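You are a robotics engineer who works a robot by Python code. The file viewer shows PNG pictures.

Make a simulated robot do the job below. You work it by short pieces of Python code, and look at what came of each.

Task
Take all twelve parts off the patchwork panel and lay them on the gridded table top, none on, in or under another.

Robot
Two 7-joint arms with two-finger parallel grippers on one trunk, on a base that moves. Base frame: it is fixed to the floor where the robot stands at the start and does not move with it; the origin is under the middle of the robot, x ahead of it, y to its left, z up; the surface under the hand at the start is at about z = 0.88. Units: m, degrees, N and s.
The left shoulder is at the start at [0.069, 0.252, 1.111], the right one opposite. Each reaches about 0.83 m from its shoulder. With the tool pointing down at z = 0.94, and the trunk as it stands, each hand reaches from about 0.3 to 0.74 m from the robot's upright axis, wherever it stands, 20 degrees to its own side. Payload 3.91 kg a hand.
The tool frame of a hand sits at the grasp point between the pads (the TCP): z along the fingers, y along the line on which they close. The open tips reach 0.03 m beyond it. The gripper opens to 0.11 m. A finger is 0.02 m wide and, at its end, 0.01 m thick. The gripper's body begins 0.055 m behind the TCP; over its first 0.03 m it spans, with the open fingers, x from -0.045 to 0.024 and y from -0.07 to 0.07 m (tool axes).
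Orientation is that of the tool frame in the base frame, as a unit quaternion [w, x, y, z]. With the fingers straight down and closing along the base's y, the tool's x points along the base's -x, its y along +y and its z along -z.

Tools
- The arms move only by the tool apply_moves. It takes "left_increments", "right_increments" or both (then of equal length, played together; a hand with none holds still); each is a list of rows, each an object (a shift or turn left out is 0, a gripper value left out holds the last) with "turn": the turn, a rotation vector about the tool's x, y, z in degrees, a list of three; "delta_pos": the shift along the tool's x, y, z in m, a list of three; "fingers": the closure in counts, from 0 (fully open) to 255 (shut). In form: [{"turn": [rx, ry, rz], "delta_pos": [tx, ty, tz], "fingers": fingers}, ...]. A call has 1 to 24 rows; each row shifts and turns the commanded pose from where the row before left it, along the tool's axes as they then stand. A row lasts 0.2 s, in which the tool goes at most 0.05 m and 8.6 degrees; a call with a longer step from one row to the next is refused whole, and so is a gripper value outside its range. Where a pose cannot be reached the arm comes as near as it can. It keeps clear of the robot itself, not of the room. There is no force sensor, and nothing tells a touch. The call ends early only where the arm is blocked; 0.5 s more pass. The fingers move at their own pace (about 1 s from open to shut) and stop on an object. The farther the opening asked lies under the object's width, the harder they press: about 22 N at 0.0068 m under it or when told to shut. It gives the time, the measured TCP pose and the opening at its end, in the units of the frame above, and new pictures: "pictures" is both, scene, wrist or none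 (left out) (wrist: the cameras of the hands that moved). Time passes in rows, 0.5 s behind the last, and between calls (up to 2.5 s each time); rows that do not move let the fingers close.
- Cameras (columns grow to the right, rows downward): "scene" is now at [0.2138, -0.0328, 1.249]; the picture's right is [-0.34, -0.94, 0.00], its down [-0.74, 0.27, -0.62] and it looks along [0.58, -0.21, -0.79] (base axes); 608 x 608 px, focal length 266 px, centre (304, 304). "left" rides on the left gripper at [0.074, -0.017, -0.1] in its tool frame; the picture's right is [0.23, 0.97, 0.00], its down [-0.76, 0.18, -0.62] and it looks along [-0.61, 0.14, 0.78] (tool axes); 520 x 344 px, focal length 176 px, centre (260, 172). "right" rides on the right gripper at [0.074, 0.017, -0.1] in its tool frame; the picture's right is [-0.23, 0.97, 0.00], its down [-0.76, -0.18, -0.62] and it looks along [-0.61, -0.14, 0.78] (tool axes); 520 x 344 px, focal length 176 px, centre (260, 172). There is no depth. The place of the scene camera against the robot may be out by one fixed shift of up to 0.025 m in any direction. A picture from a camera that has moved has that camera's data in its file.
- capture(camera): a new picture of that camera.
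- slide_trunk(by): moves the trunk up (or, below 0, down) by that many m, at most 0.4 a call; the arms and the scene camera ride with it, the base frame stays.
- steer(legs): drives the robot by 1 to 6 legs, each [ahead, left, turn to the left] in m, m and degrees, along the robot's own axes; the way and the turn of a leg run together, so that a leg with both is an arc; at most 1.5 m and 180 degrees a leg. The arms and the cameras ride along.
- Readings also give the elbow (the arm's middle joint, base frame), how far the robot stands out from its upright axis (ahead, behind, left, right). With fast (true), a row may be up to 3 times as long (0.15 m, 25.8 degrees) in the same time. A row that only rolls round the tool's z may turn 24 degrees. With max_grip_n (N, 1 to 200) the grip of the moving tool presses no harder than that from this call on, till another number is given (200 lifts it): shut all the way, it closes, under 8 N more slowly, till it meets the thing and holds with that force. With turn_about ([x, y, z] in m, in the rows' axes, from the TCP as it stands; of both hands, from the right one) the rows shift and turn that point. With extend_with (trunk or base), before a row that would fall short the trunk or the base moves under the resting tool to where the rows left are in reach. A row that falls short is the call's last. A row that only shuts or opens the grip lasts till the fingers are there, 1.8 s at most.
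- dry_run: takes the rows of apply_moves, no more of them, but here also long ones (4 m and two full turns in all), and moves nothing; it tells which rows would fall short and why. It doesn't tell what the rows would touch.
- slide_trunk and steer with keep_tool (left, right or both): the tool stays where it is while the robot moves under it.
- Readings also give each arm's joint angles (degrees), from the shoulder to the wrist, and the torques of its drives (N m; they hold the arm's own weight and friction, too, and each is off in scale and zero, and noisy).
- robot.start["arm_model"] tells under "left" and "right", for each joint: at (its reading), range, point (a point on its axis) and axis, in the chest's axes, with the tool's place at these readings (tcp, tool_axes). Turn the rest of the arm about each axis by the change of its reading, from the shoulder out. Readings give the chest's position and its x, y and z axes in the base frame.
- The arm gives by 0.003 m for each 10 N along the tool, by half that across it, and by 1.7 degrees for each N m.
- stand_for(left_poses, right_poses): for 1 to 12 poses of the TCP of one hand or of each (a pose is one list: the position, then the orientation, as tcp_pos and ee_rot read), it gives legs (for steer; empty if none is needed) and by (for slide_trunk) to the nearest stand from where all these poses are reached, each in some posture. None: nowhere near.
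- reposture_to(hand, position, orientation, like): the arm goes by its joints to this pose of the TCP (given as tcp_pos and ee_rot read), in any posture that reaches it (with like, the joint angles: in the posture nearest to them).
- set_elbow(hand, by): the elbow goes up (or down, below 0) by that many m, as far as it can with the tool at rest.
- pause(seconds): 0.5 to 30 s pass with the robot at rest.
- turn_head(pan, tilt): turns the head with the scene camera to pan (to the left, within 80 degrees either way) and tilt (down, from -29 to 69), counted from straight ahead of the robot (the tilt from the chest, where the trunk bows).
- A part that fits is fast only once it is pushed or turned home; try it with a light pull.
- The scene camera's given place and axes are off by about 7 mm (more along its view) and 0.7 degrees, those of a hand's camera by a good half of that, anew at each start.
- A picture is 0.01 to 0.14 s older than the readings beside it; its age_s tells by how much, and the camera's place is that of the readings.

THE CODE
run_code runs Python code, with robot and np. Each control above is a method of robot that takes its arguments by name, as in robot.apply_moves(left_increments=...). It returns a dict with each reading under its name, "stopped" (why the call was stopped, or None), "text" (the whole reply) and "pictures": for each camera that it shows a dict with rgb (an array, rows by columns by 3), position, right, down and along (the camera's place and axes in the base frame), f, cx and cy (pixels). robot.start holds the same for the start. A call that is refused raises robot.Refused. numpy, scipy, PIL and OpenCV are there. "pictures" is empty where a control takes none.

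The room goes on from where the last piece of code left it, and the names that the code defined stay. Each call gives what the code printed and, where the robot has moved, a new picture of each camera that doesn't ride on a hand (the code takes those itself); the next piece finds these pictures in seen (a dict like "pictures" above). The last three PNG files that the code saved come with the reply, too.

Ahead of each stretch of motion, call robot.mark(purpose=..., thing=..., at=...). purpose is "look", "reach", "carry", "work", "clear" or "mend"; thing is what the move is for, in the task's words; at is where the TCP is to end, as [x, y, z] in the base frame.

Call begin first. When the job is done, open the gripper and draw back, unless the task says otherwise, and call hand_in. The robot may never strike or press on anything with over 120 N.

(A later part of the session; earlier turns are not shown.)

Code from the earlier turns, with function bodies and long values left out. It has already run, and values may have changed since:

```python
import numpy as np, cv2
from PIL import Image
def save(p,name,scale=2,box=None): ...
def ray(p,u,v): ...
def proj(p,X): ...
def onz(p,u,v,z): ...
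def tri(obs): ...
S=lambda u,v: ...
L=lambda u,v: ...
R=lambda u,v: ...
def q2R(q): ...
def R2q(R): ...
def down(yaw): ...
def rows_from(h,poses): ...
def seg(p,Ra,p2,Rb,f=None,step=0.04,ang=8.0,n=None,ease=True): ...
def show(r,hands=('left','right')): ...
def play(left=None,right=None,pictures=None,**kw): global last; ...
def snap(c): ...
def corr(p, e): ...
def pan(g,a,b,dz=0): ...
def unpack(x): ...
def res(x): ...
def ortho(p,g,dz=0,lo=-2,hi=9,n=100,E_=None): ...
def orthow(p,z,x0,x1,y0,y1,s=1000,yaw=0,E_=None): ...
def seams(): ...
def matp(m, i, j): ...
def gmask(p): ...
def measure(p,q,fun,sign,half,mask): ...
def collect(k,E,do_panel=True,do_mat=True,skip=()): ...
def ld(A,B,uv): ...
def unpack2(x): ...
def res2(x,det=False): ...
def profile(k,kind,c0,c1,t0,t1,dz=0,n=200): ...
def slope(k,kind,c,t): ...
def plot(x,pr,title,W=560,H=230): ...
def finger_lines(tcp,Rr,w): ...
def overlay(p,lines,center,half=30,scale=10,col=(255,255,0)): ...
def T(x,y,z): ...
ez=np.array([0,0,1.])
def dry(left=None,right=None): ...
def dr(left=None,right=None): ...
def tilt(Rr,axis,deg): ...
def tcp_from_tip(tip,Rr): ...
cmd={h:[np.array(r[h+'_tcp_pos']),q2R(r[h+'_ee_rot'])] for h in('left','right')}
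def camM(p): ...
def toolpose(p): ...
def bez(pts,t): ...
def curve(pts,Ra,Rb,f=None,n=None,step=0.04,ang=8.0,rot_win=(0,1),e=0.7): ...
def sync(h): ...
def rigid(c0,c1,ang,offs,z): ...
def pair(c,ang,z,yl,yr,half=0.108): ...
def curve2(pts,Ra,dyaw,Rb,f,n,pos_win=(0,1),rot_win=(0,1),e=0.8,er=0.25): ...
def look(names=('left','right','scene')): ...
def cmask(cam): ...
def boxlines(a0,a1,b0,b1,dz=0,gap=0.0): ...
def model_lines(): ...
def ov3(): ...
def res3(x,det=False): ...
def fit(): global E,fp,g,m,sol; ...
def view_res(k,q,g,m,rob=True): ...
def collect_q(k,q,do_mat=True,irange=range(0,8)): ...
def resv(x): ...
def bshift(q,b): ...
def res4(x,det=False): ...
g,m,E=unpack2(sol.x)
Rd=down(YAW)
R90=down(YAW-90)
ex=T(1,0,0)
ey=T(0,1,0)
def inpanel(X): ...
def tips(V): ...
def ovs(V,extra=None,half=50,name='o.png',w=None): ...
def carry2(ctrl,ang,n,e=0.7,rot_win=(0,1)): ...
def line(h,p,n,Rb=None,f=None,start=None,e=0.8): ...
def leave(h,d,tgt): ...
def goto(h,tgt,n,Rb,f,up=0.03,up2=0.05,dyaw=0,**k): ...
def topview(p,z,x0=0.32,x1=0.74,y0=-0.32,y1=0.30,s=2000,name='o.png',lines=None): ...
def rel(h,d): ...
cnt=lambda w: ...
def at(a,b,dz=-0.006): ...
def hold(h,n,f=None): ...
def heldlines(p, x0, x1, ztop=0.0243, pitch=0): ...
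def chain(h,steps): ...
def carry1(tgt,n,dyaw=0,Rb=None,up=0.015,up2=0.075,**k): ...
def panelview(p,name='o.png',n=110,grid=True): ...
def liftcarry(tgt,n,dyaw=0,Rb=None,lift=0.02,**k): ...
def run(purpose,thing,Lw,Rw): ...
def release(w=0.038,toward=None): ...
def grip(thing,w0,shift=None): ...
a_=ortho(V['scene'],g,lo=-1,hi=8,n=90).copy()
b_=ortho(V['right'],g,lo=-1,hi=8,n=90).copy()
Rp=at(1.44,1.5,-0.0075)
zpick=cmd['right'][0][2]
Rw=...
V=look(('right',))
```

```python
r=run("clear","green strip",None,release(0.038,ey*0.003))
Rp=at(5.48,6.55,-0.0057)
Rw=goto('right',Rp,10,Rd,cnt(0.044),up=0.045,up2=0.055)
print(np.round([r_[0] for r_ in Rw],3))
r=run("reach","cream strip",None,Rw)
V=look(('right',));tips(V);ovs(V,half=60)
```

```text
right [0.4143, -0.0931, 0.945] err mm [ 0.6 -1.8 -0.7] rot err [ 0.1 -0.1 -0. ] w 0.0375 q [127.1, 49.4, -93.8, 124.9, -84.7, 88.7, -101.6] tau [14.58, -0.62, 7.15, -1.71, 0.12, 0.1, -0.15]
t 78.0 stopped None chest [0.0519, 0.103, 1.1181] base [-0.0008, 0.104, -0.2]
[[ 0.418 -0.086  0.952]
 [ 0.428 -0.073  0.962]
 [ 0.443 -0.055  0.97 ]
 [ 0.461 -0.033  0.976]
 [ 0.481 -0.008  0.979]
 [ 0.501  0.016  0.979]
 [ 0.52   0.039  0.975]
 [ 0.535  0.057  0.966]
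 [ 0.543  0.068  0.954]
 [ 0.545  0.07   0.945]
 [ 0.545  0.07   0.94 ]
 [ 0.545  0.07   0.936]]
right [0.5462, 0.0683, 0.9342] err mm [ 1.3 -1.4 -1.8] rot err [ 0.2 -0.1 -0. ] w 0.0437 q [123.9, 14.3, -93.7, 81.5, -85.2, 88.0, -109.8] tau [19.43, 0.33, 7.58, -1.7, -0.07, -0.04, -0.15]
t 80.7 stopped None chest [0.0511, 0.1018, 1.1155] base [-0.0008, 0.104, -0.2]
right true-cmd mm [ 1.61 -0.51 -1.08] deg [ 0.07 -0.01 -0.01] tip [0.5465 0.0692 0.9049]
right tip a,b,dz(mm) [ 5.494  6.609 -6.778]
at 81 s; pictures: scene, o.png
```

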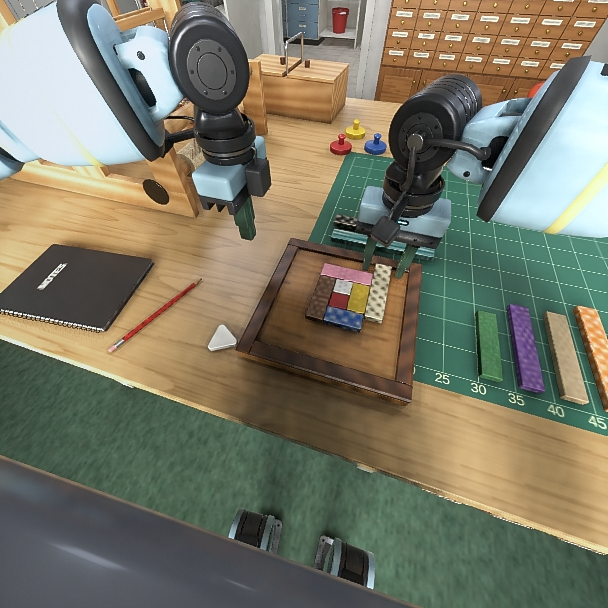

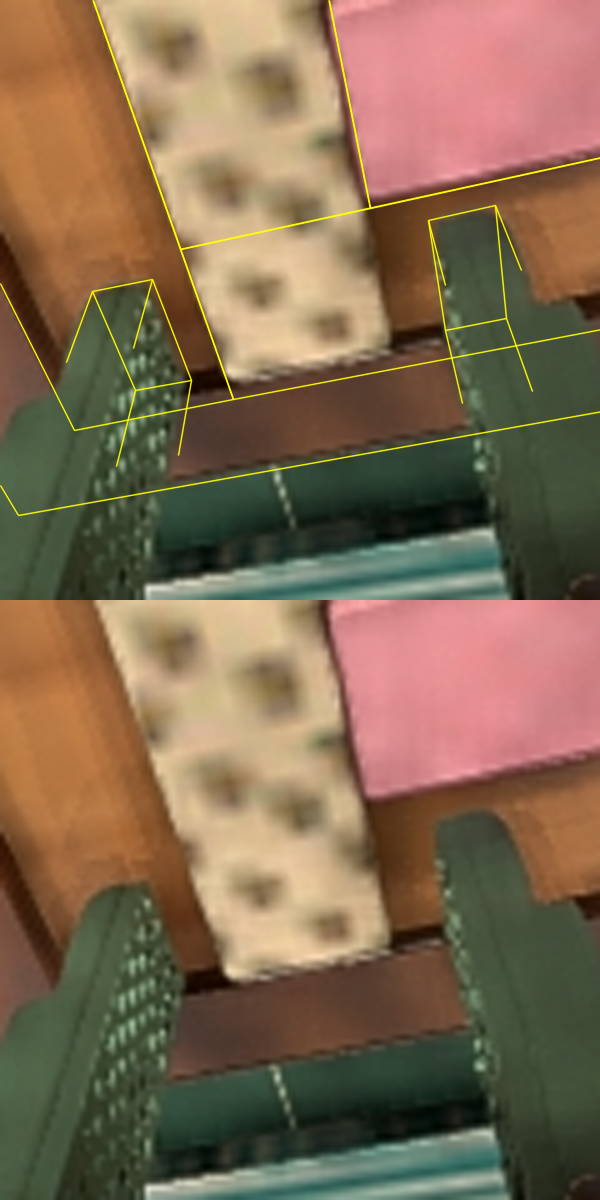

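```python
zpick=cmd['right'][0][2]
if grip("cream strip",0.0263,-ex*0.0015):
    Rw=liftcarry(T(0.51,-0.021,zpick-0.0191),9)
    print(np.round([[p@ex,p@ey,p[2]-0.036] for p,_,_ in Rw],3))
    r=run("carry","cream strip",None,Rw)
V=look(('right','scene'));save(V['right'],'r.png',2);panelview(V['scene'],n=90)
```

```text
right [0.5431, 0.0701, 0.936] err mm [-0.3  0.3  0. ] rot err [ 0.1 -0.1 -0. ] w 0.0264 q [124.1, 14.3, -94.3, 82.0, -84.8, 87.5, -109.4] tau [18.47, -0.38, 6.78, -1.13, 0.28, 0.18, -0.13]
t 81.4 stopped None chest [0.0516, 0.1028, 1.1184] base [-0.0008, 0.104, -0.2]
[[ 0.539  0.099  0.904]
 [ 0.539  0.099  0.911]
 [ 0.539  0.099  0.92 ]
 [ 0.537  0.093  0.929]
 [ 0.534  0.08   0.938]
 [ 0.53   0.061  0.945]
 [ 0.524  0.039  0.947]
 [ 0.519  0.016  0.943]
 [ 0.514 -0.003  0.932]
 [ 0.511 -0.016  0.915]
 [ 0.51  -0.02   0.9  ]
 [ 0.51  -0.021  0.889]
 [ 0.51  -0.021  0.884]
 [ 0.51  -0.021  0.881]]
right [0.5088, -0.049, 0.9162] err mm [ 0.7 -0.7 -0.7] rot err [ 0.1 -0.  -0. ] w 0.0264 q [121.6, 35.5, -94.7, 101.9, -88.4, 86.3, -110.6] tau [17.76, -0.94, 8.39, -1.59, -0.06, 0.18, -0.05]
t 84.5 stopped None chest [0.0512, 0.103, 1.1213] base [-0.0008, 0.104, -0.2]
right true-cmd mm [-0.89  0.52  0.27] deg [ 0.06 -0.05  0.03] tip [ 0.5073 -0.0478  0.8871]
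at 85 s; pictures: scene, r.png, o.png
```

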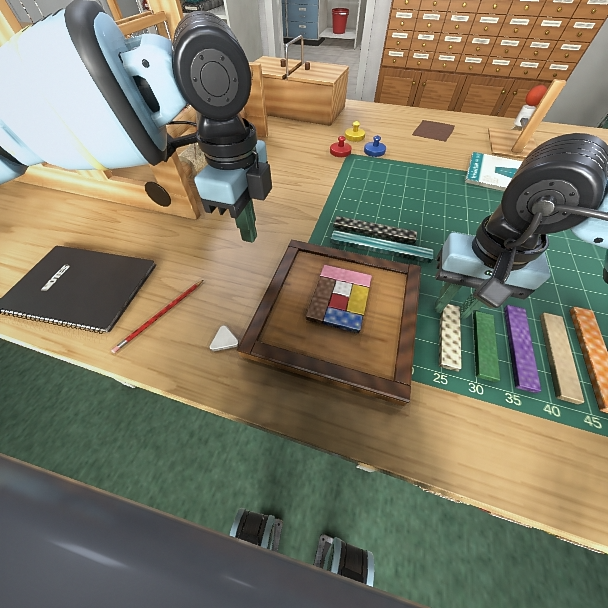

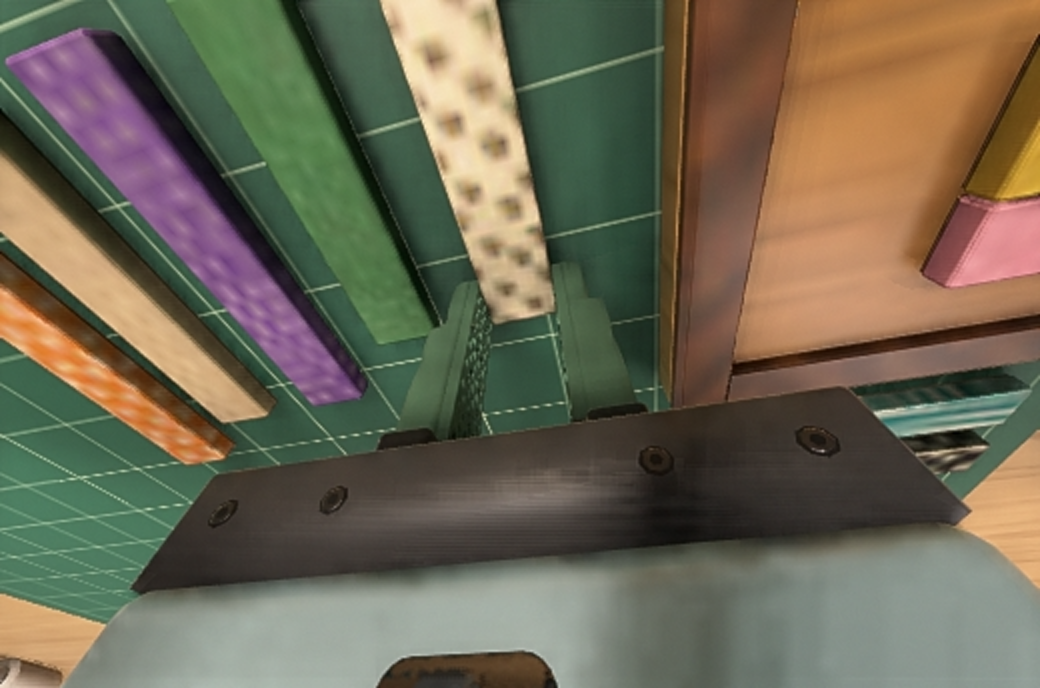

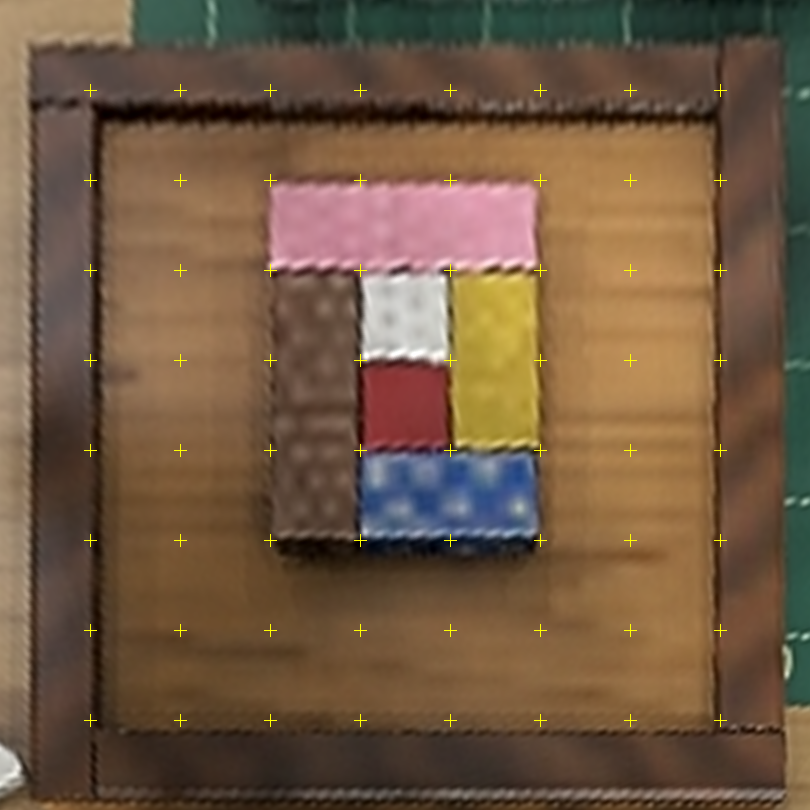

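```python
Rw=release(0.038,ey*0.003)
Lw=line('left',T(0.455,0.40,1.03),5,f=0)
r=run("clear","cream strip",Lw,Rw)
Rp=at(3.47,5.55,-0.0072)
Rw=goto('right',Rp,10,Rd,cnt(0.10),up=0.055,up2=0.06)
Rw=[(p,R_,cnt(0.038) if i<1 else f) for i,(p,R_,f) in enumerate(Rw)]
print(np.round([[p@ex,p@ey,p[2]-0.03] for p,_,_ in Rw],3))
r=run("reach","pink strip",None,Rw)
V=look(('right',));tips(V);ovs(V,half=100)
```

```text
left [0.476, 0.3725, 1.0297] err mm [ 0.2 -2.5 -0.3] rot err [-0.2  0.  -0. ] w 0.1097 q [124.4, 53.3, -78.1, 108.7, 98.7, -104.2, -36.2] tau [16.17, -0.62, 7.07, -1.39, -0.13, -0.11, -0.11]
right [0.509, -0.0465, 0.9465] err mm [ 0.7 -1.2 -0.4] rot err [ 0.1 -0.1 -0. ] w 0.0377 q [124.1, 35.1, -92.8, 101.3, -85.8, 89.3, -110.7] tau [17.46, -0.62, 8.12, -1.87, 0.01, 0.06, -0.13]
t 86.0 stopped None chest [0.0513, 0.103, 1.1213] base [-0.0008, 0.104, -0.2]
[[ 0.51  -0.013  0.924]
 [ 0.51  -0.001  0.935]
 [ 0.511  0.019  0.945]
 [ 0.511  0.044  0.952]
 [ 0.511  0.072  0.955]
 [ 0.512  0.1    0.953]
 [ 0.512  0.125  0.947]
 [ 0.512  0.144  0.935]
 [ 0.512  0.154  0.922]
 [ 0.512  0.155  0.913]
 [ 0.512  0.155  0.909]
 [ 0.512  0.155  0.904]]
right [0.5215, 0.125, 0.9334] err mm [ 1.5 -2.3 -1.1] rot err [ 0.1 -0.1 -0. ] w 0.0997 q [122.4, 7.0, -93.4, 80.1, -86.0, 87.6, -103.9] tau [18.91, 1.14, 7.6, -1.12, 0.03, -0.01, -0.17]
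t 88.8 stopped None chest [0.0508, 0.103, 1.1242] base [-0.0008, 0.104, -0.2]
right true-cmd mm [ 0.13 -1.81 -0.79] deg [ 0.06 -0.08 -0.01] tip [0.5201 0.1255 0.9037]
right tip a,b,dz(mm) [ 3.533  5.56  -7.99 ]
at 89 s; pictures: scene, o.png
```

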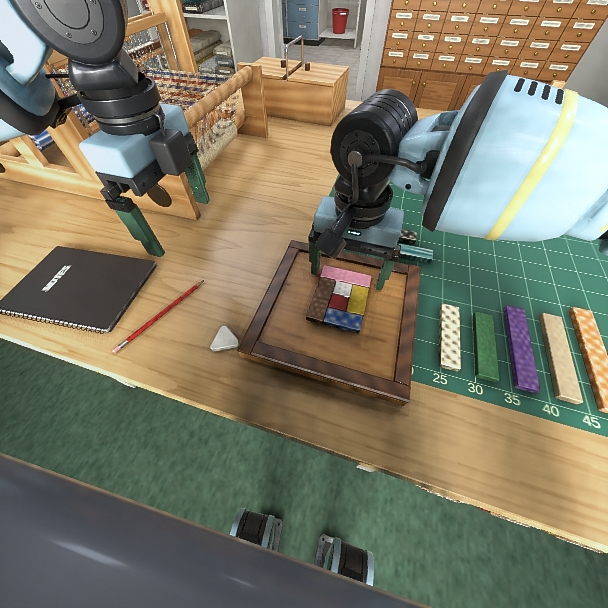

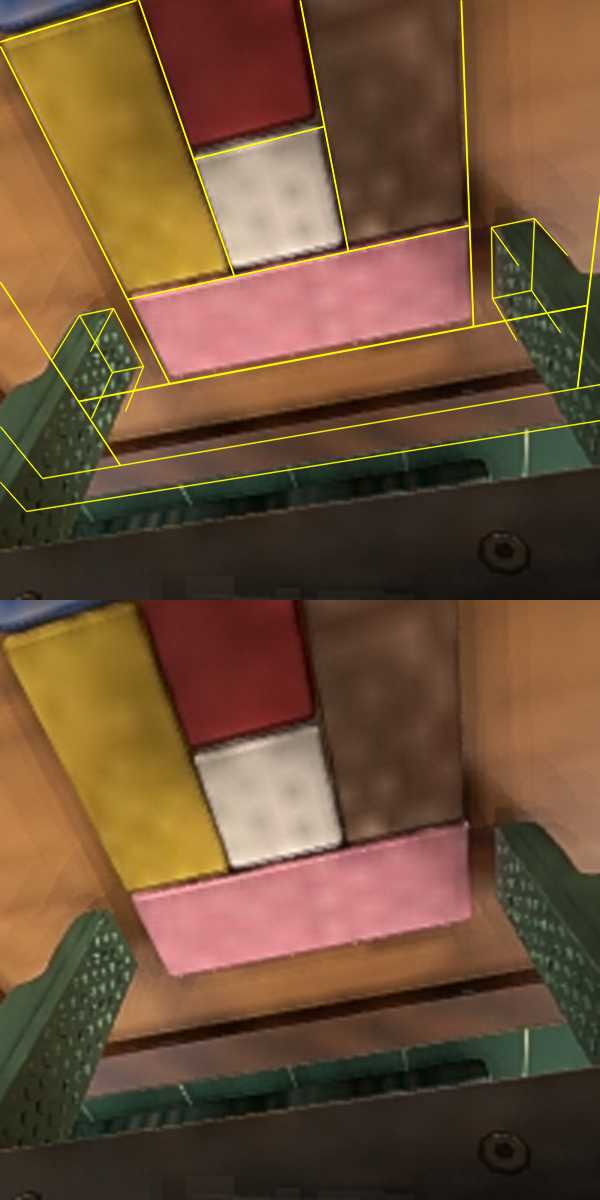

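```python
zpick=cmd['right'][0][2]
if grip("pink strip",0.0823):
    Rw=liftcarry(T(0.602,-0.076,zpick-0.0191),14,-90,R90,rot_win=(0,0.88),er=0.2)
    r=run("carry","pink strip",None,Rw)
V=look(('right',));save(V['right'],'r.png',2)
```

```text
right [0.5214, 0.125, 0.9334] err mm [ 1.4 -2.3 -1.1] rot err [ 0.1 -0.1 -0. ] w 0.0825 q [122.4, 7.1, -93.4, 80.2, -86.0, 87.6, -103.9] tau [18.74, -0.08, 7.86, -2.05, 0.11, 0.11, -0.09]
t 89.9 stopped None chest [0.0508, 0.103, 1.1242] base [-0.0008, 0.104, -0.2]
right [0.5967, -0.1092, 0.9142] err mm [-0.4 -1.  -1.2] rot err [ 0.1 -0.1 -0. ] w 0.0825 q [122.9, 33.6, -97.2, 79.9, -85.9, 85.4, -41.0] tau [19.8, -1.08, 8.01, -1.27, 0.01, -0.02, -0.04]
t 94.0 stopped None chest [0.0505, 0.1038, 1.12] base [-0.0008, 0.104, -0.2]
right true-cmd mm [-0.45 -0.01 -0.97] deg [ 0.15 -0.03  0.22] tip [ 0.5966 -0.1081  0.8844]
at 94 s; pictures: scene, r.png
```

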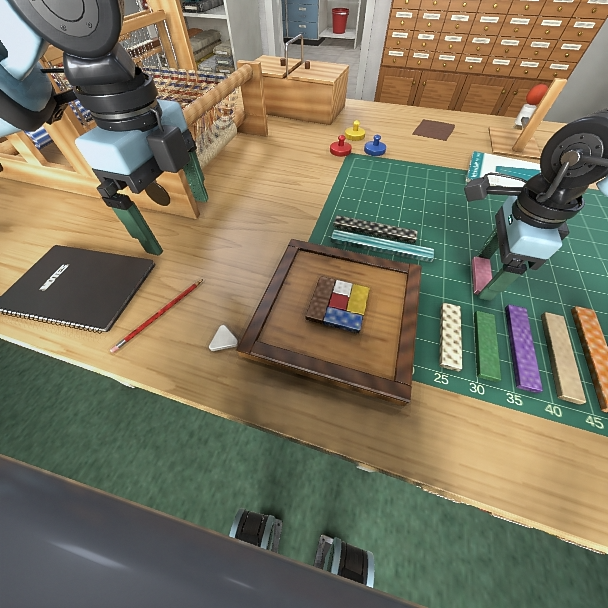

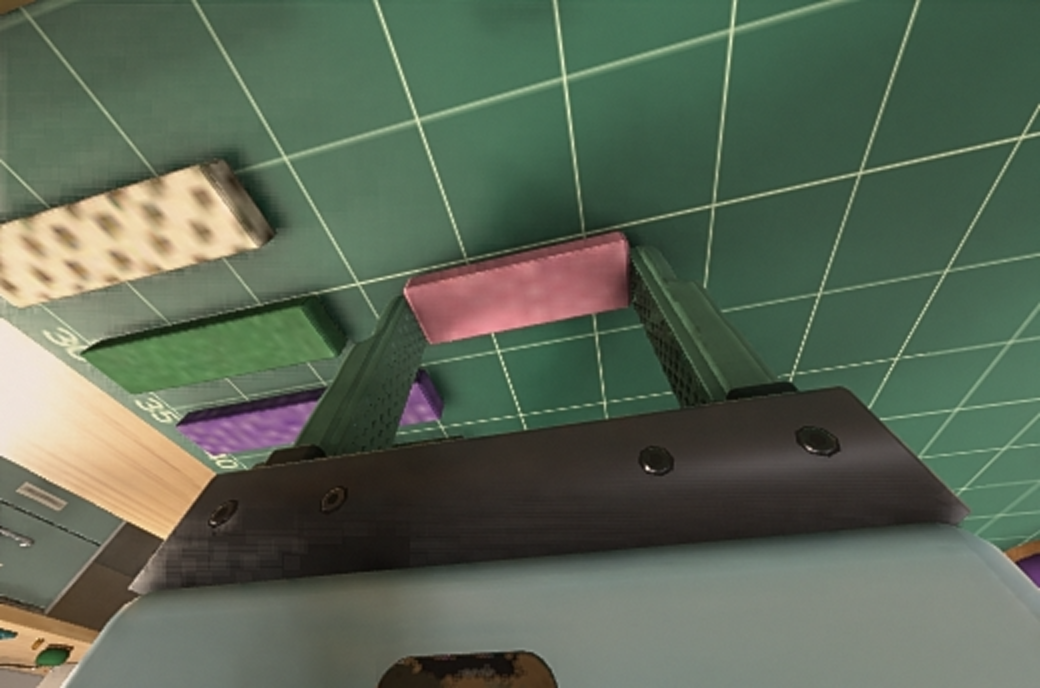

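```python
r=run("clear","pink strip",None,release(0.10,ey*0.004))
Rp=at(2.40,3.5,-0.0072)
Rw=goto('right',Rp,12,R90,cnt(0.10),up=0.05,up2=0.06,e=0.7)
print(np.round([[p@ex,p@ey,p[2]-0.03] for p,_,_ in Rw],3))
r=run("reach","brown strip",None,Rw)
V=look(('right',));tips(V);ovs(V,half=100)
```

```text
right [0.5987, -0.1055, 0.9451] err mm [ 1.4 -1.3 -0.3] rot err [ 0.2 -0.2 -0. ] w 0.1006 q [126.2, 33.1, -97.3, 79.3, -83.4, 87.7, -41.1] tau [19.56, -1.17, 8.13, -1.81, -0.06, 0.04, -0.17]
t 95.8 stopped None chest [0.0505, 0.1038, 1.1197] base [-0.0008, 0.104, -0.2]
[[ 0.597 -0.063  0.922]
 [ 0.588 -0.048  0.931]
 [ 0.576 -0.026  0.939]
 [ 0.561 -0.     0.945]
 [ 0.544  0.029  0.95 ]
 [ 0.527  0.06   0.952]
 [ 0.509  0.09   0.952]
 [ 0.493  0.119  0.949]
 [ 0.478  0.146  0.944]
 [ 0.465  0.167  0.936]
 [ 0.457  0.181  0.925]
 [ 0.455  0.185  0.913]
 [ 0.455  0.185  0.909]
 [ 0.455  0.185  0.904]]
right [0.4649, 0.1608, 0.9332] err mm [ 0.6  0.6 -1.3] rot err [ 0.1 -0.1 -0. ] w 0.1006 q [125.7, 3.8, -95.7, 88.0, -83.0, 84.9, -3.4] tau [18.05, 0.27, 7.88, -1.9, -0.02, 0.05, -0.15]
t 98.9 stopped None chest [0.0521, 0.1024, 1.1209] base [-0.0008, 0.104, -0.2]
right true-cmd mm [-0.23 -0.79 -0.11] deg [0.13 0.06 0.12] tip [0.4641 0.1595 0.9044]
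right tip a,b,dz(mm) [ 2.426  3.492 -7.312]
at 99 s; pictures: scene, o.png
```

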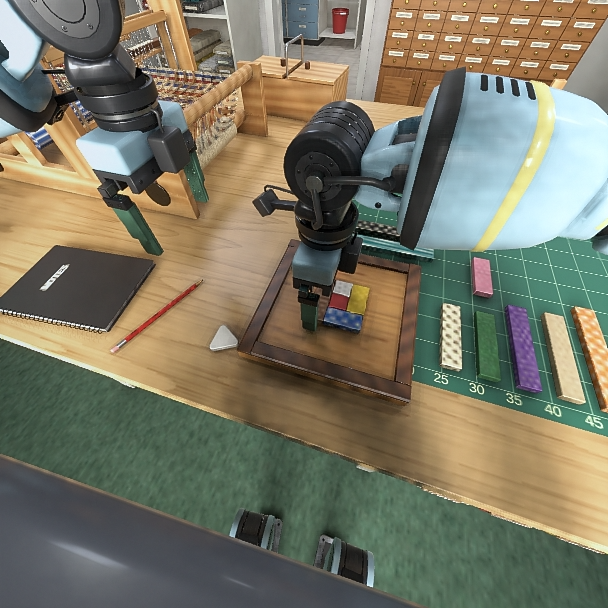

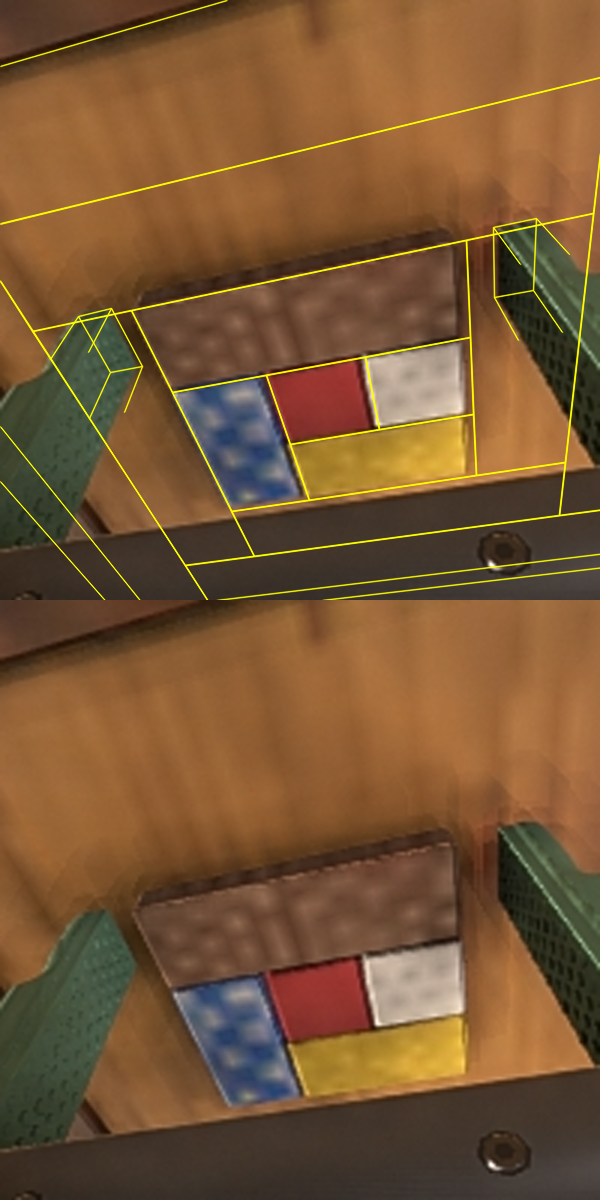

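```python
zpick=cmd['right'][0][2]
if grip("brown strip",0.0823):
    Rw=liftcarry(T(0.602,-0.024,zpick-0.0191),12)
    print(np.round([[p@ex,p@ey,p[2]-0.035] for p,_,_ in Rw],3))
    r=run("carry","brown strip",None,Rw)
V=look(('right',));save(V['right'],'r.png',2)
```

```text
right [0.465, 0.1608, 0.9334] err mm [ 0.7  0.6 -1.1] rot err [ 0.1 -0.1 -0. ] w 0.0826 q [125.7, 3.8, -95.7, 88.0, -83.0, 84.9, -3.4] tau [17.47, 0.94, 8.72, -2.38, 0.08, 0.08, -0.08]
t 100.0 stopped None chest [0.052, 0.1024, 1.1209] base [-0.0008, 0.104, -0.2]
[[ 0.455  0.185  0.903]
 [ 0.455  0.185  0.91 ]
 [ 0.455  0.185  0.919]
 [ 0.461  0.177  0.927]
 [ 0.471  0.162  0.935]
 [ 0.484  0.144  0.94 ]
 [ 0.5    0.122  0.944]
 [ 0.516  0.098  0.946]
 [ 0.534  0.072  0.946]
 [ 0.552  0.047  0.943]
 [ 0.568  0.024  0.938]
 [ 0.583  0.003  0.929]
 [ 0.595 -0.013  0.916]
 [ 0.601 -0.022  0.901]
 [ 0.602 -0.024  0.888]
 [ 0.602 -0.024  0.883]
 [ 0.602 -0.024  0.88 ]]
right [0.6006, -0.058, 0.9141] err mm [ 0.8 -1.8 -1.3] rot err [ 0.1 -0.1 -0. ] w 0.0826 q [122.4, 26.7, -97.6, 76.6, -85.4, 84.9, -37.4] tau [20.12, -0.06, 7.68, -1.34, -0.07, -0.06, -0.15]
t 103.7 stopped None chest [0.051, 0.1029, 1.1233] base [-0.0008, 0.104, -0.2]
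right true-cmd mm [ 0.36 -1.   -0.14] deg [0.16 0.1  0.16] tip [ 0.6002 -0.0572  0.8852]
at 104 s; pictures: scene, r.png
```

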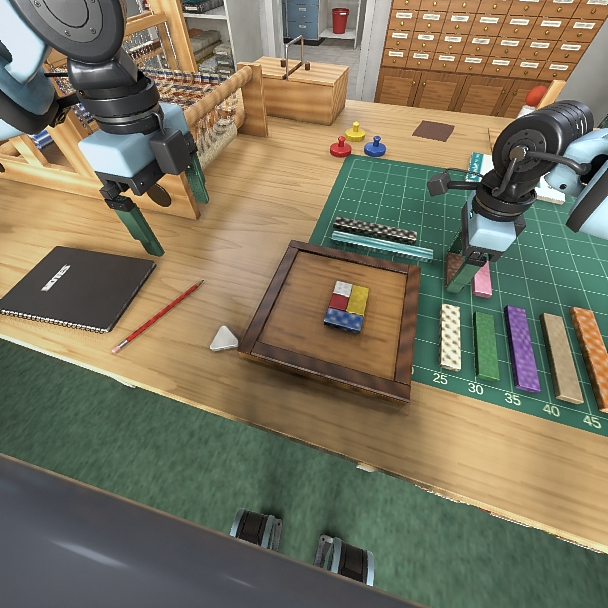

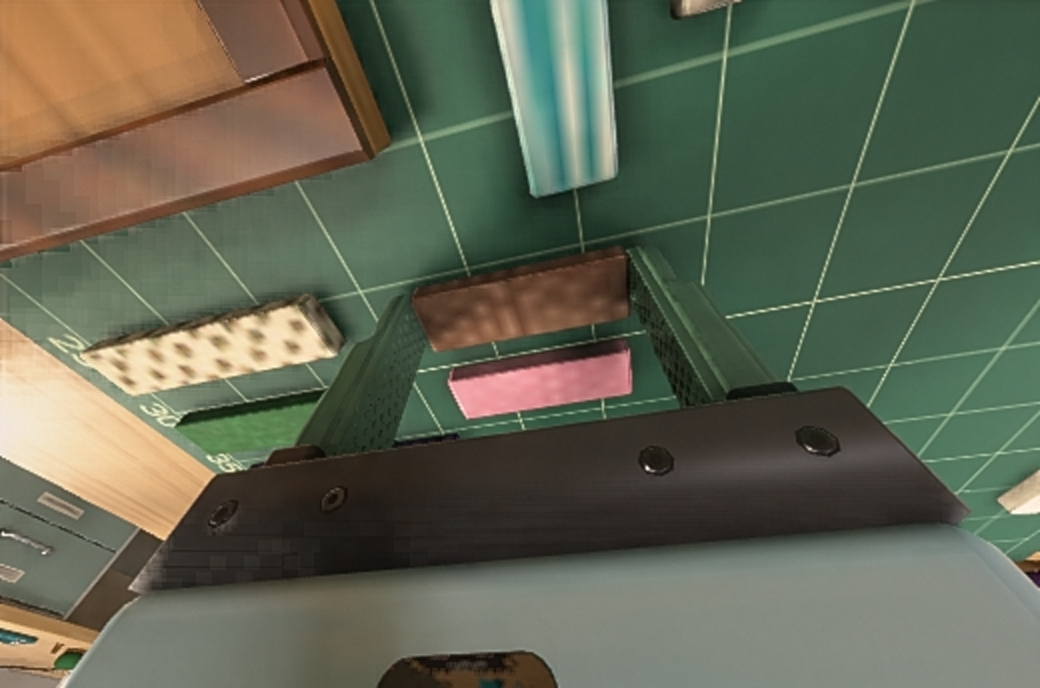

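```python
r=run("clear","brown strip",None,release(0.096,None))
Rp=at(3.97,2.43,-0.0072)
Rw=goto('right',Rp,13,Rd,cnt(0.072),up=0.06,up2=0.06,dyaw=90,rot_win=(0,0.92),er=0.2)
Rw=[(p,R_,cnt(0.096) if i<1 else f) for i,(p,R_,f) in enumerate(Rw)]
print(np.round([[p@ex,p@ey,p[2]-0.03] for p,_,_ in Rw],3))
r=run("reach","blue strip",None,Rw)
V=look(('right',));tips(V);ovs(V,half=75)
```

```text
right [0.6003, -0.0575, 0.947] err mm [ 0.5 -1.3  1.6] rot err [ 0.2 -0.1 -0. ] w 0.0966 q [124.9, 26.7, -96.1, 76.5, -83.7, 87.9, -37.5] tau [20.28, -0.16, 7.54, -2.15, 0.06, 0.13, -0.09]
t 105.3 stopped None chest [0.0508, 0.1029, 1.1233] base [-0.0008, 0.104, -0.2]
[[ 0.598 -0.02   0.921]
 [ 0.59  -0.013  0.93 ]
 [ 0.578 -0.001  0.939]
 [ 0.561  0.014  0.947]
 [ 0.542  0.032  0.952]
 [ 0.522  0.051  0.956]
 [ 0.501  0.07   0.956]
 [ 0.48   0.09   0.954]
 [ 0.461  0.107  0.949]
 [ 0.445  0.123  0.942]
 [ 0.433  0.134  0.932]
 [ 0.426  0.14   0.921]
 [ 0.425  0.141  0.913]
 [ 0.425  0.141  0.909]
 [ 0.425  0.141  0.904]]
right [0.4319, 0.1188, 0.9328] err mm [-0.2  0.8 -1.7] rot err [ 0.2 -0.1 -0.1] w 0.0724 q [123.7, 11.9, -93.3, 101.8, -86.0, 86.6, -87.1] tau [17.11, 0.62, 8.18, -1.66, 0.0, 0.06, -0.13]
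t 108.6 stopped None chest [0.0514, 0.1024, 1.1229] base [-0.0008, 0.104, -0.2]
right true-cmd mm [-0.49  1.37 -1.61] deg [ 0.05 -0.22  0.01] tip [0.4318 0.1194 0.9029]
right tip a,b,dz(mm) [ 3.921  2.414 -8.805]
at 109 s; pictures: scene, o.png
```

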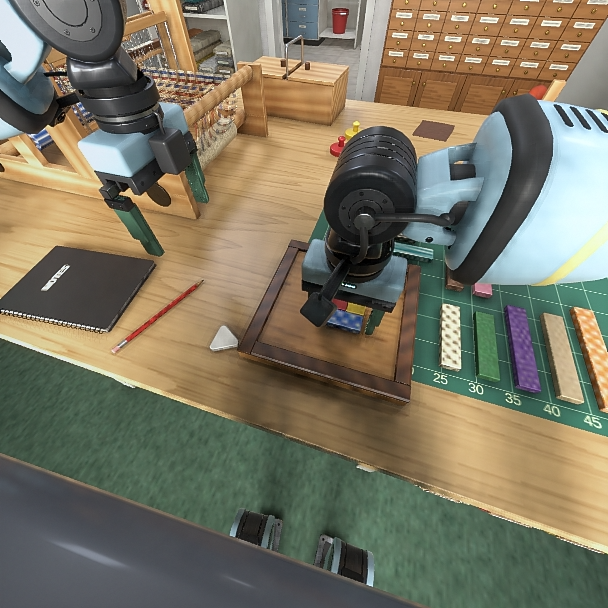

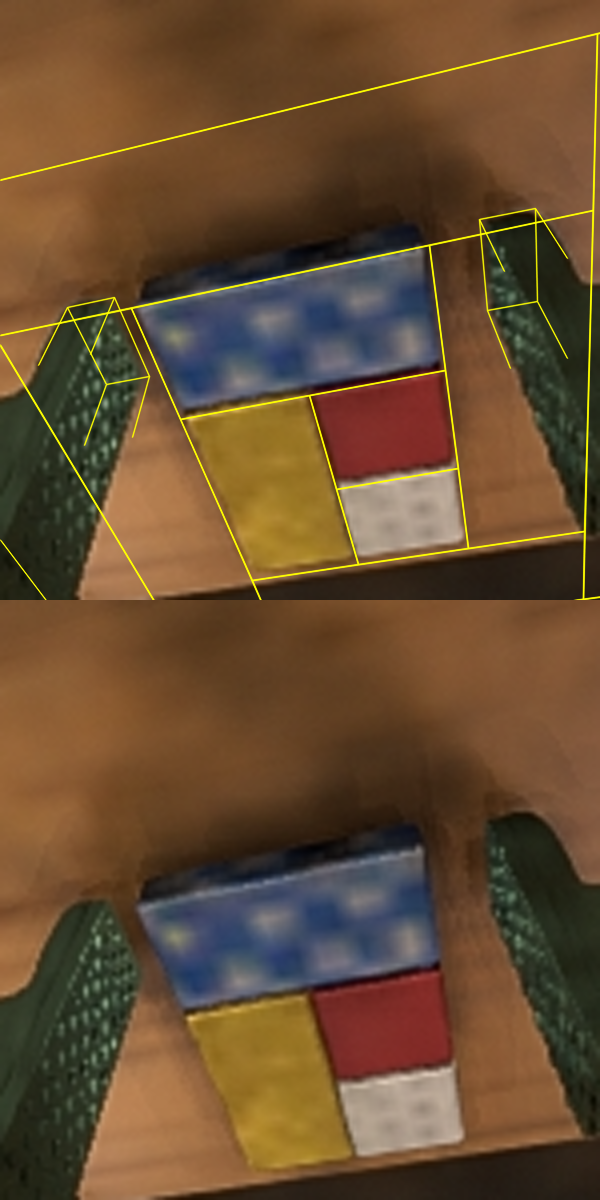

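```python
zpick=cmd['right'][0][2]
if grip("blue strip",0.0543,-ey*0.0015):
    Rw=liftcarry(T(0.615,-0.174,zpick-0.0193),15,-90,R90,rot_win=(0,0.88),er=0.2)
    r=run("carry","blue strip",None,Rw)
V=look(('right',));save(V['right'],'r.png',2)
```

```text
right [0.4325, 0.1159, 0.9354] err mm [ 0.4 -0.6  0.9] rot err [ 0.2 -0.1 -0.1] w 0.0542 q [123.7, 12.4, -93.2, 102.1, -86.0, 86.7, -87.3] tau [17.49, 0.22, 8.04, -1.2, 0.02, 0.13, -0.07]
t 109.7 stopped None chest [0.0513, 0.1024, 1.1229] base [-0.0008, 0.104, -0.2]
right [0.6052, -0.2087, 0.9151] err mm [ 0.4 -2.  -0.1] rot err [ 0.2 -0.2 -0.1] w 0.0542 q [121.4, 42.8, -96.3, 76.7, -87.0, 85.9, -53.1] tau [17.55, -1.5, 6.89, -0.82, 0.23, 0.32, -0.02]
t 114.0 stopped None chest [0.0507, 0.1023, 1.124] base [-0.0008, 0.104, -0.2]
right true-cmd mm [-0.83 -0.47 -1.47] deg [ 0.11 -0.16  0.08] tip [ 0.604  -0.2071  0.8837]
at 114 s; pictures: scene, r.png
```

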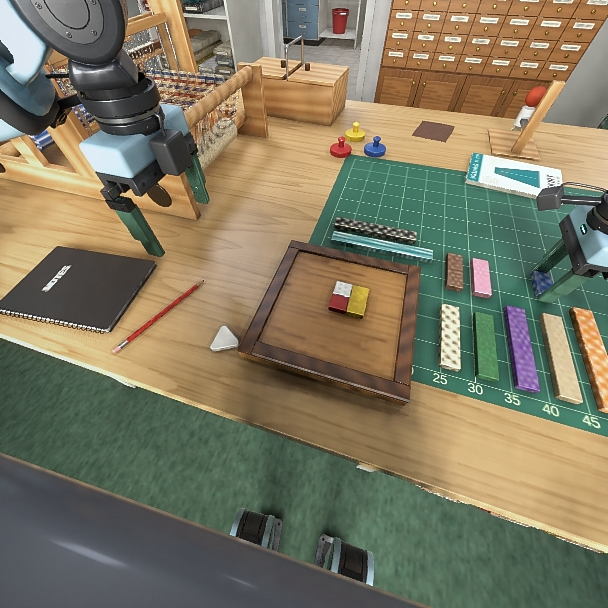

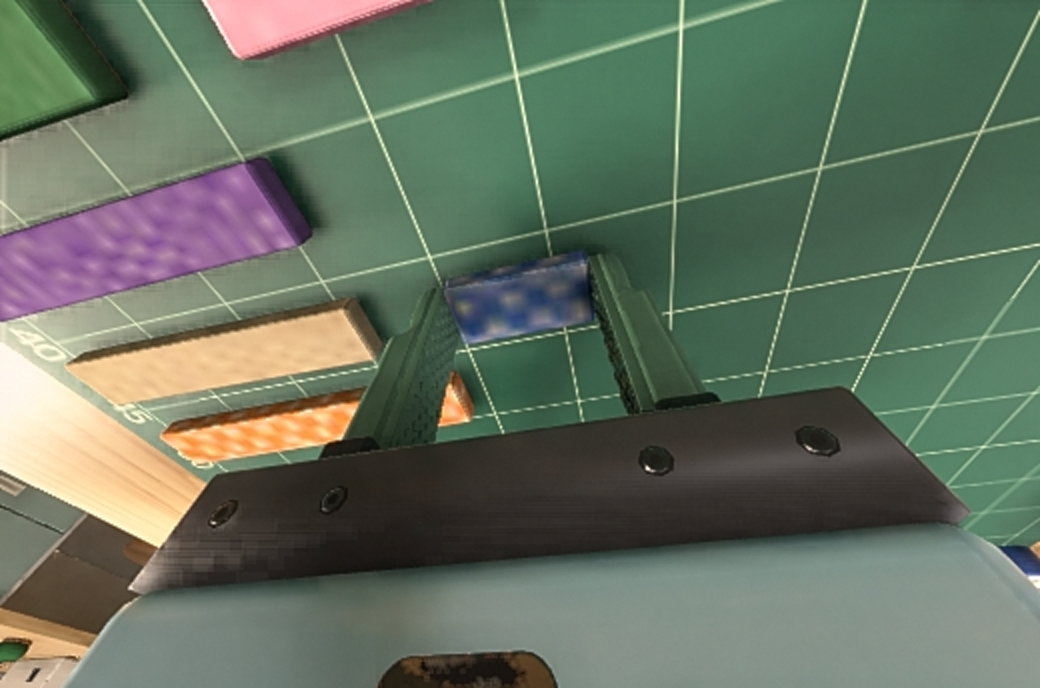

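```python
r=run("clear","blue strip",None,release(0.072,ey*0.004))
Rp=at(4.57,4.0,-0.0072)
Rw=goto('right',Rp,12,R90,cnt(0.072),up=0.045,up2=0.06,e=0.7)
r=run("reach","yellow strip",None,Rw)
V=look(('right',));tips(V);ovs(V,half=75)
```

```text
right [0.605, -0.2034, 0.9443] err mm [-0.  -0.7 -0.9] rot err [ 0.1 -0.1 -0.1] w 0.0726 q [123.9, 42.5, -95.0, 76.8, -86.0, 89.2, -52.7] tau [19.4, -0.53, 8.01, -1.44, 0.07, 0.08, -0.06]
t 115.6 stopped None chest [0.0508, 0.1023, 1.1239] base [-0.0008, 0.104, -0.2]
right [0.4756, 0.0981, 0.934] err mm [ 0.5 -0.8 -0.5] rot err [ 0.1 -0.1 -0.1] w 0.0726 q [125.5, 13.9, -95.9, 95.3, -84.1, 85.0, -6.0] tau [17.26, 0.73, 7.74, -1.39, -0.09, -0.03, -0.11]
t 118.8 stopped None chest [0.051, 0.1028, 1.1213] base [-0.0008, 0.104, -0.2]
right true-cmd mm [ 0.67 -0.69 -0.21] deg [ 0.16 -0.12  0.03] tip [0.4758 0.0983 0.9043]
right tip a,b,dz(mm) [ 4.59   4.027 -7.414]
at 119 s; pictures: scene, o.png
```

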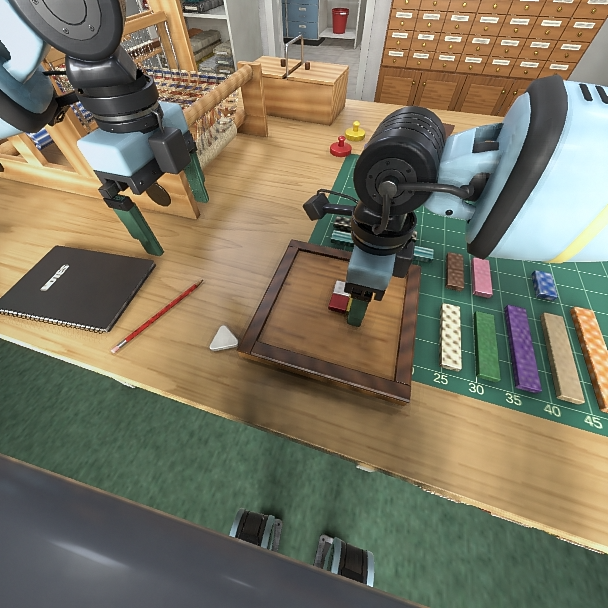

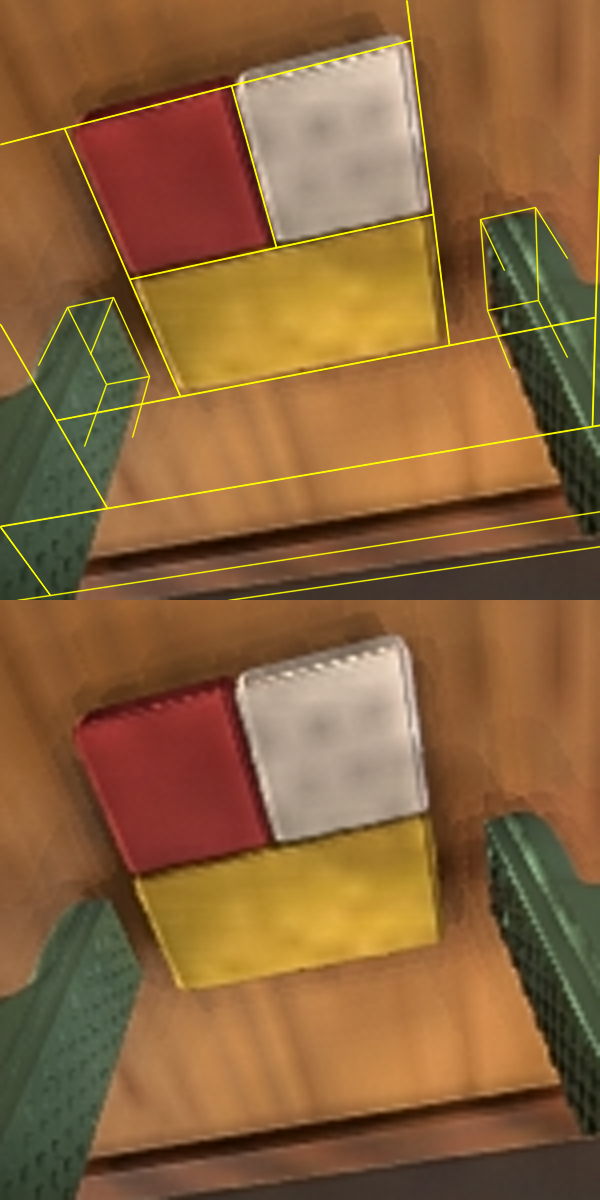

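```python
zpick=cmd['right'][0][2]
if grip("yellow strip",0.0543):
    Rw=liftcarry(T(0.615,-0.127,zpick-0.0191),13)
    r=run("carry","yellow strip",None,Rw)
V=look(('right',));save(V['right'],'r.png',2)
```

```text
right [0.476, 0.098, 0.9339] err mm [ 0.9 -0.9 -0.6] rot err [ 0.1 -0.1 -0.1] w 0.0545 q [125.5, 13.9, -95.9, 95.2, -84.1, 85.0, -6.1] tau [18.02, 0.26, 7.89, -1.54, -0.03, 0.04, -0.09]
t 120.0 stopped None chest [0.0509, 0.1028, 1.1213] base [-0.0008, 0.104, -0.2]
right [0.6097, -0.1606, 0.9149] err mm [ 2.4 -0.8 -0.5] rot err [ 0.1 -0.1 -0.1] w 0.0545 q [121.3, 37.5, -96.6, 76.1, -86.8, 85.5, -48.5] tau [19.28, -1.24, 7.22, -1.47, 0.22, 0.18, -0.12]
t 123.9 stopped None chest [0.0509, 0.1033, 1.1244] base [-0.0008, 0.104, -0.2]
right true-cmd mm [ 1.47 -0.93 -1.77] deg [ 0.15 -0.03  0.03] tip [ 0.6088 -0.1606  0.8836]
at 124 s; pictures: scene, r.png
```

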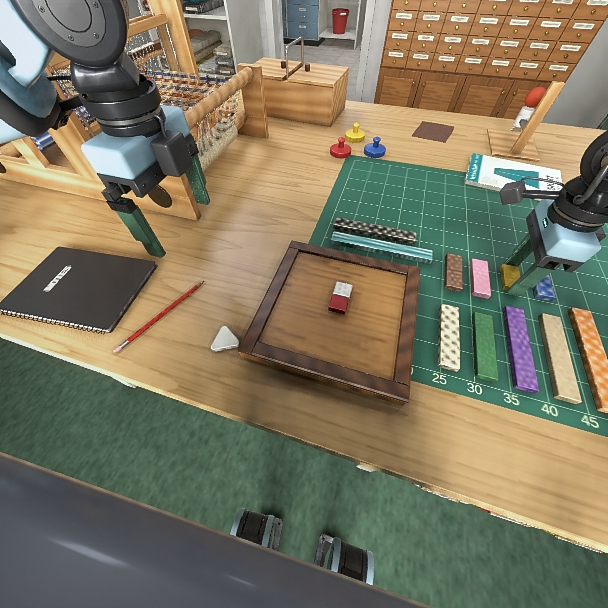

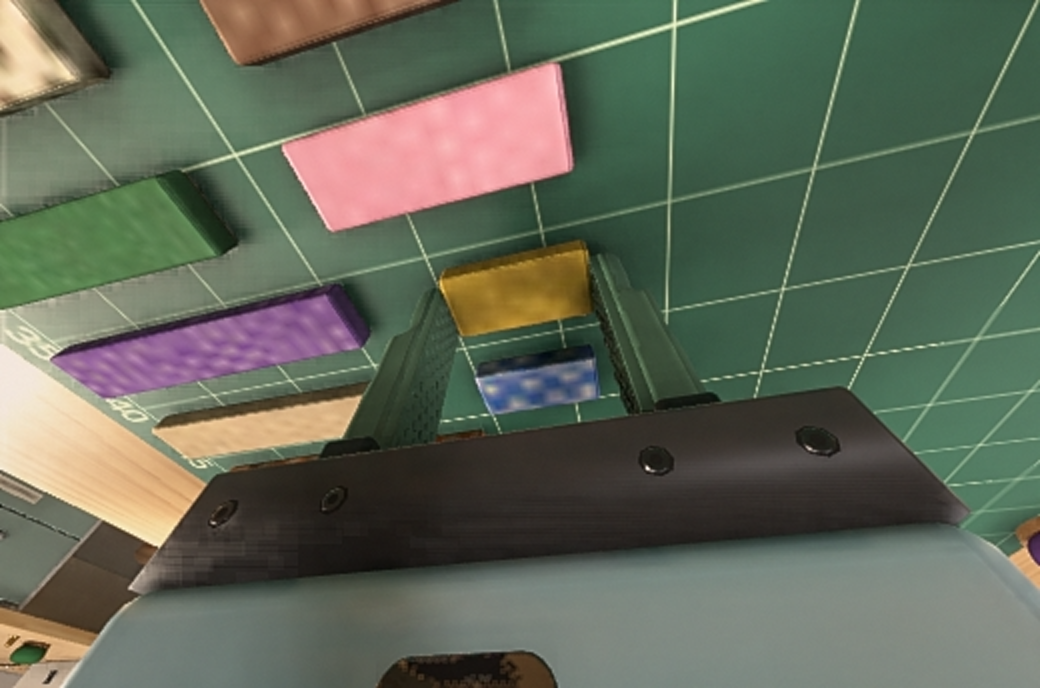

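```python
r=run("clear","yellow strip",None,release(0.068,ey*0.004))
Rp=at(3.5,4.57,-0.0072)
Rw=goto('right',Rp,13,Rd,cnt(0.044),up=0.05,up2=0.06,dyaw=90,rot_win=(0,0.92),er=0.2)
Rw=[(p,R_,cnt(0.068) if i<1 else f) for i,(p,R_,f) in enumerate(Rw)]
r=run("reach","white square",None,Rw)
V=look(('right',));tips(V);ovs(V,half=75)
```

```text
right [0.6091, -0.1567, 0.9447] err mm [ 1.6 -0.9 -0.7] rot err [ 0.   0.  -0.1] w 0.0684 q [123.8, 37.3, -95.3, 76.3, -85.5, 88.7, -48.0] tau [19.34, -0.3, 7.71, -1.0, 0.04, 0.02, -0.1]
t 125.6 stopped None chest [0.051, 0.1033, 1.1244] base [-0.0008, 0.104, -0.2]
right [0.4935, 0.125, 0.9344] err mm [ 0.9 -2.9 -0.1] rot err [ 0.1 -0.3 -0. ] w 0.0435 q [123.3, 8.6, -93.2, 87.2, -85.8, 87.6, -98.4] tau [18.29, 0.3, 8.55, -2.25, 0.04, -0.05, -0.11]
t 128.9 stopped None chest [0.0526, 0.103, 1.1217] base [-0.0008, 0.104, -0.2]
right true-cmd mm [ 0.42 -1.39  1.68] deg [ 0.   -0.35  0.03] tip [0.4932 0.1265 0.9061]
right tip a,b,dz(mm) [ 3.548  4.594 -5.52 ]
at 129 s; pictures: scene, o.png
```

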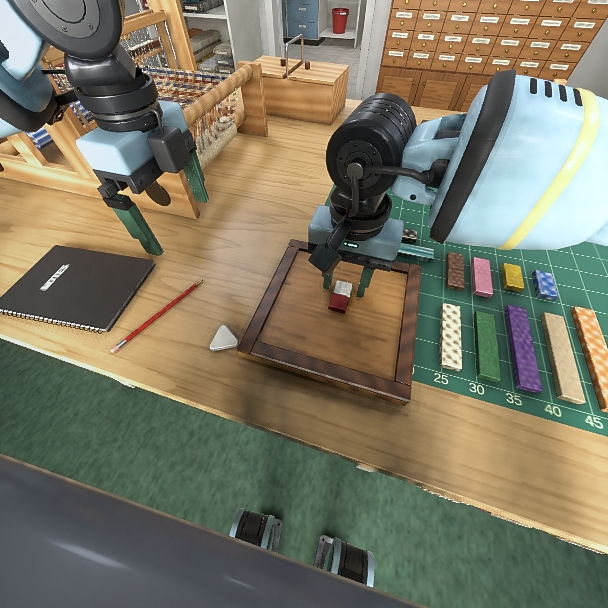

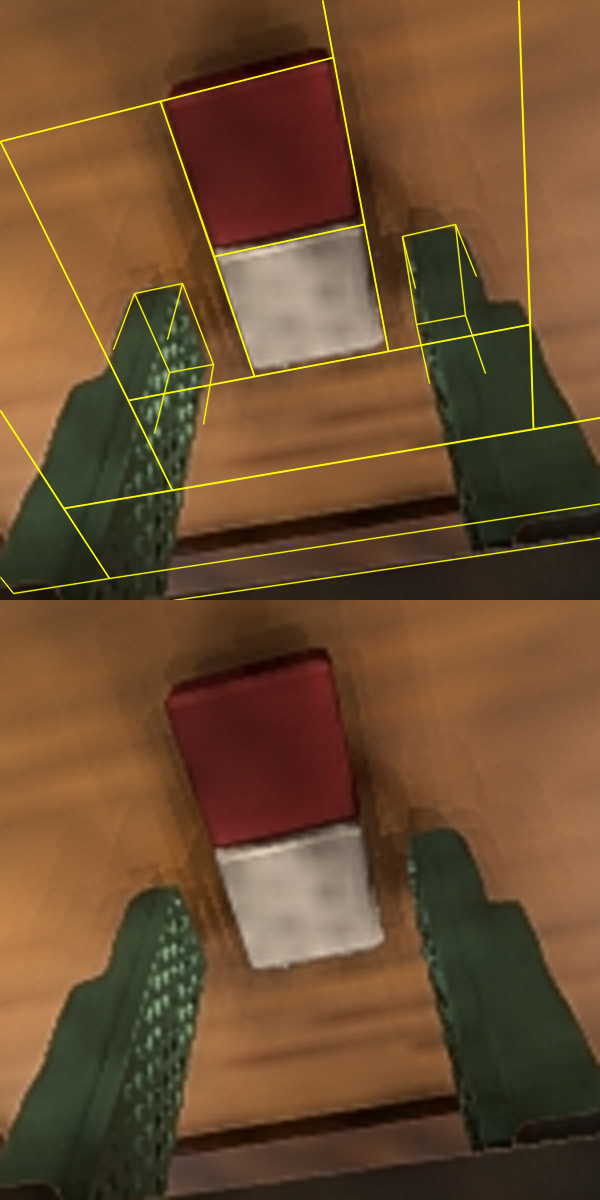

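```python
zpick=cmd['right'][0][2]
if grip("white square",0.0263,ey*0.0012):
    r=run("carry","white square",None,line('right',cmd['right'][0]+ez*0.014,3,f=255))
V=look(('right','scene'));save(V['right'],'r.png',2);panelview(V['scene'],n=80)
```

```text
right [0.4943, 0.1272, 0.9357] err mm [ 1.7 -1.9  1.2] rot err [ 0.1 -0.3 -0. ] w 0.0269 q [123.3, 8.3, -93.1, 86.8, -85.9, 87.6, -98.4] tau [18.24, -0.31, 8.26, -1.41, 0.06, 0.01, -0.02]
t 129.5 stopped None chest [0.0526, 0.1031, 1.1217] base [-0.0008, 0.104, -0.2]
right [0.4939, 0.1265, 0.9484] err mm [ 1.3 -2.6 -0.1] rot err [ 0.1 -0.3 -0. ] w 0.0266 q [124.4, 8.4, -92.2, 86.8, -84.9, 88.7, -98.5] tau [17.97, 0.28, 8.2, -2.0, 0.03, 0.03, -0.1]
t 130.5 stopped None chest [0.0526, 0.103, 1.1217] base [-0.0008, 0.104, -0.2]
right true-cmd mm [ 1.39 -2.27 -0.22] deg [ 0.05 -0.29 -0.1 ] tip [0.4942 0.1269 0.9182]
at 130 s; pictures: scene, r.png, o.png
```

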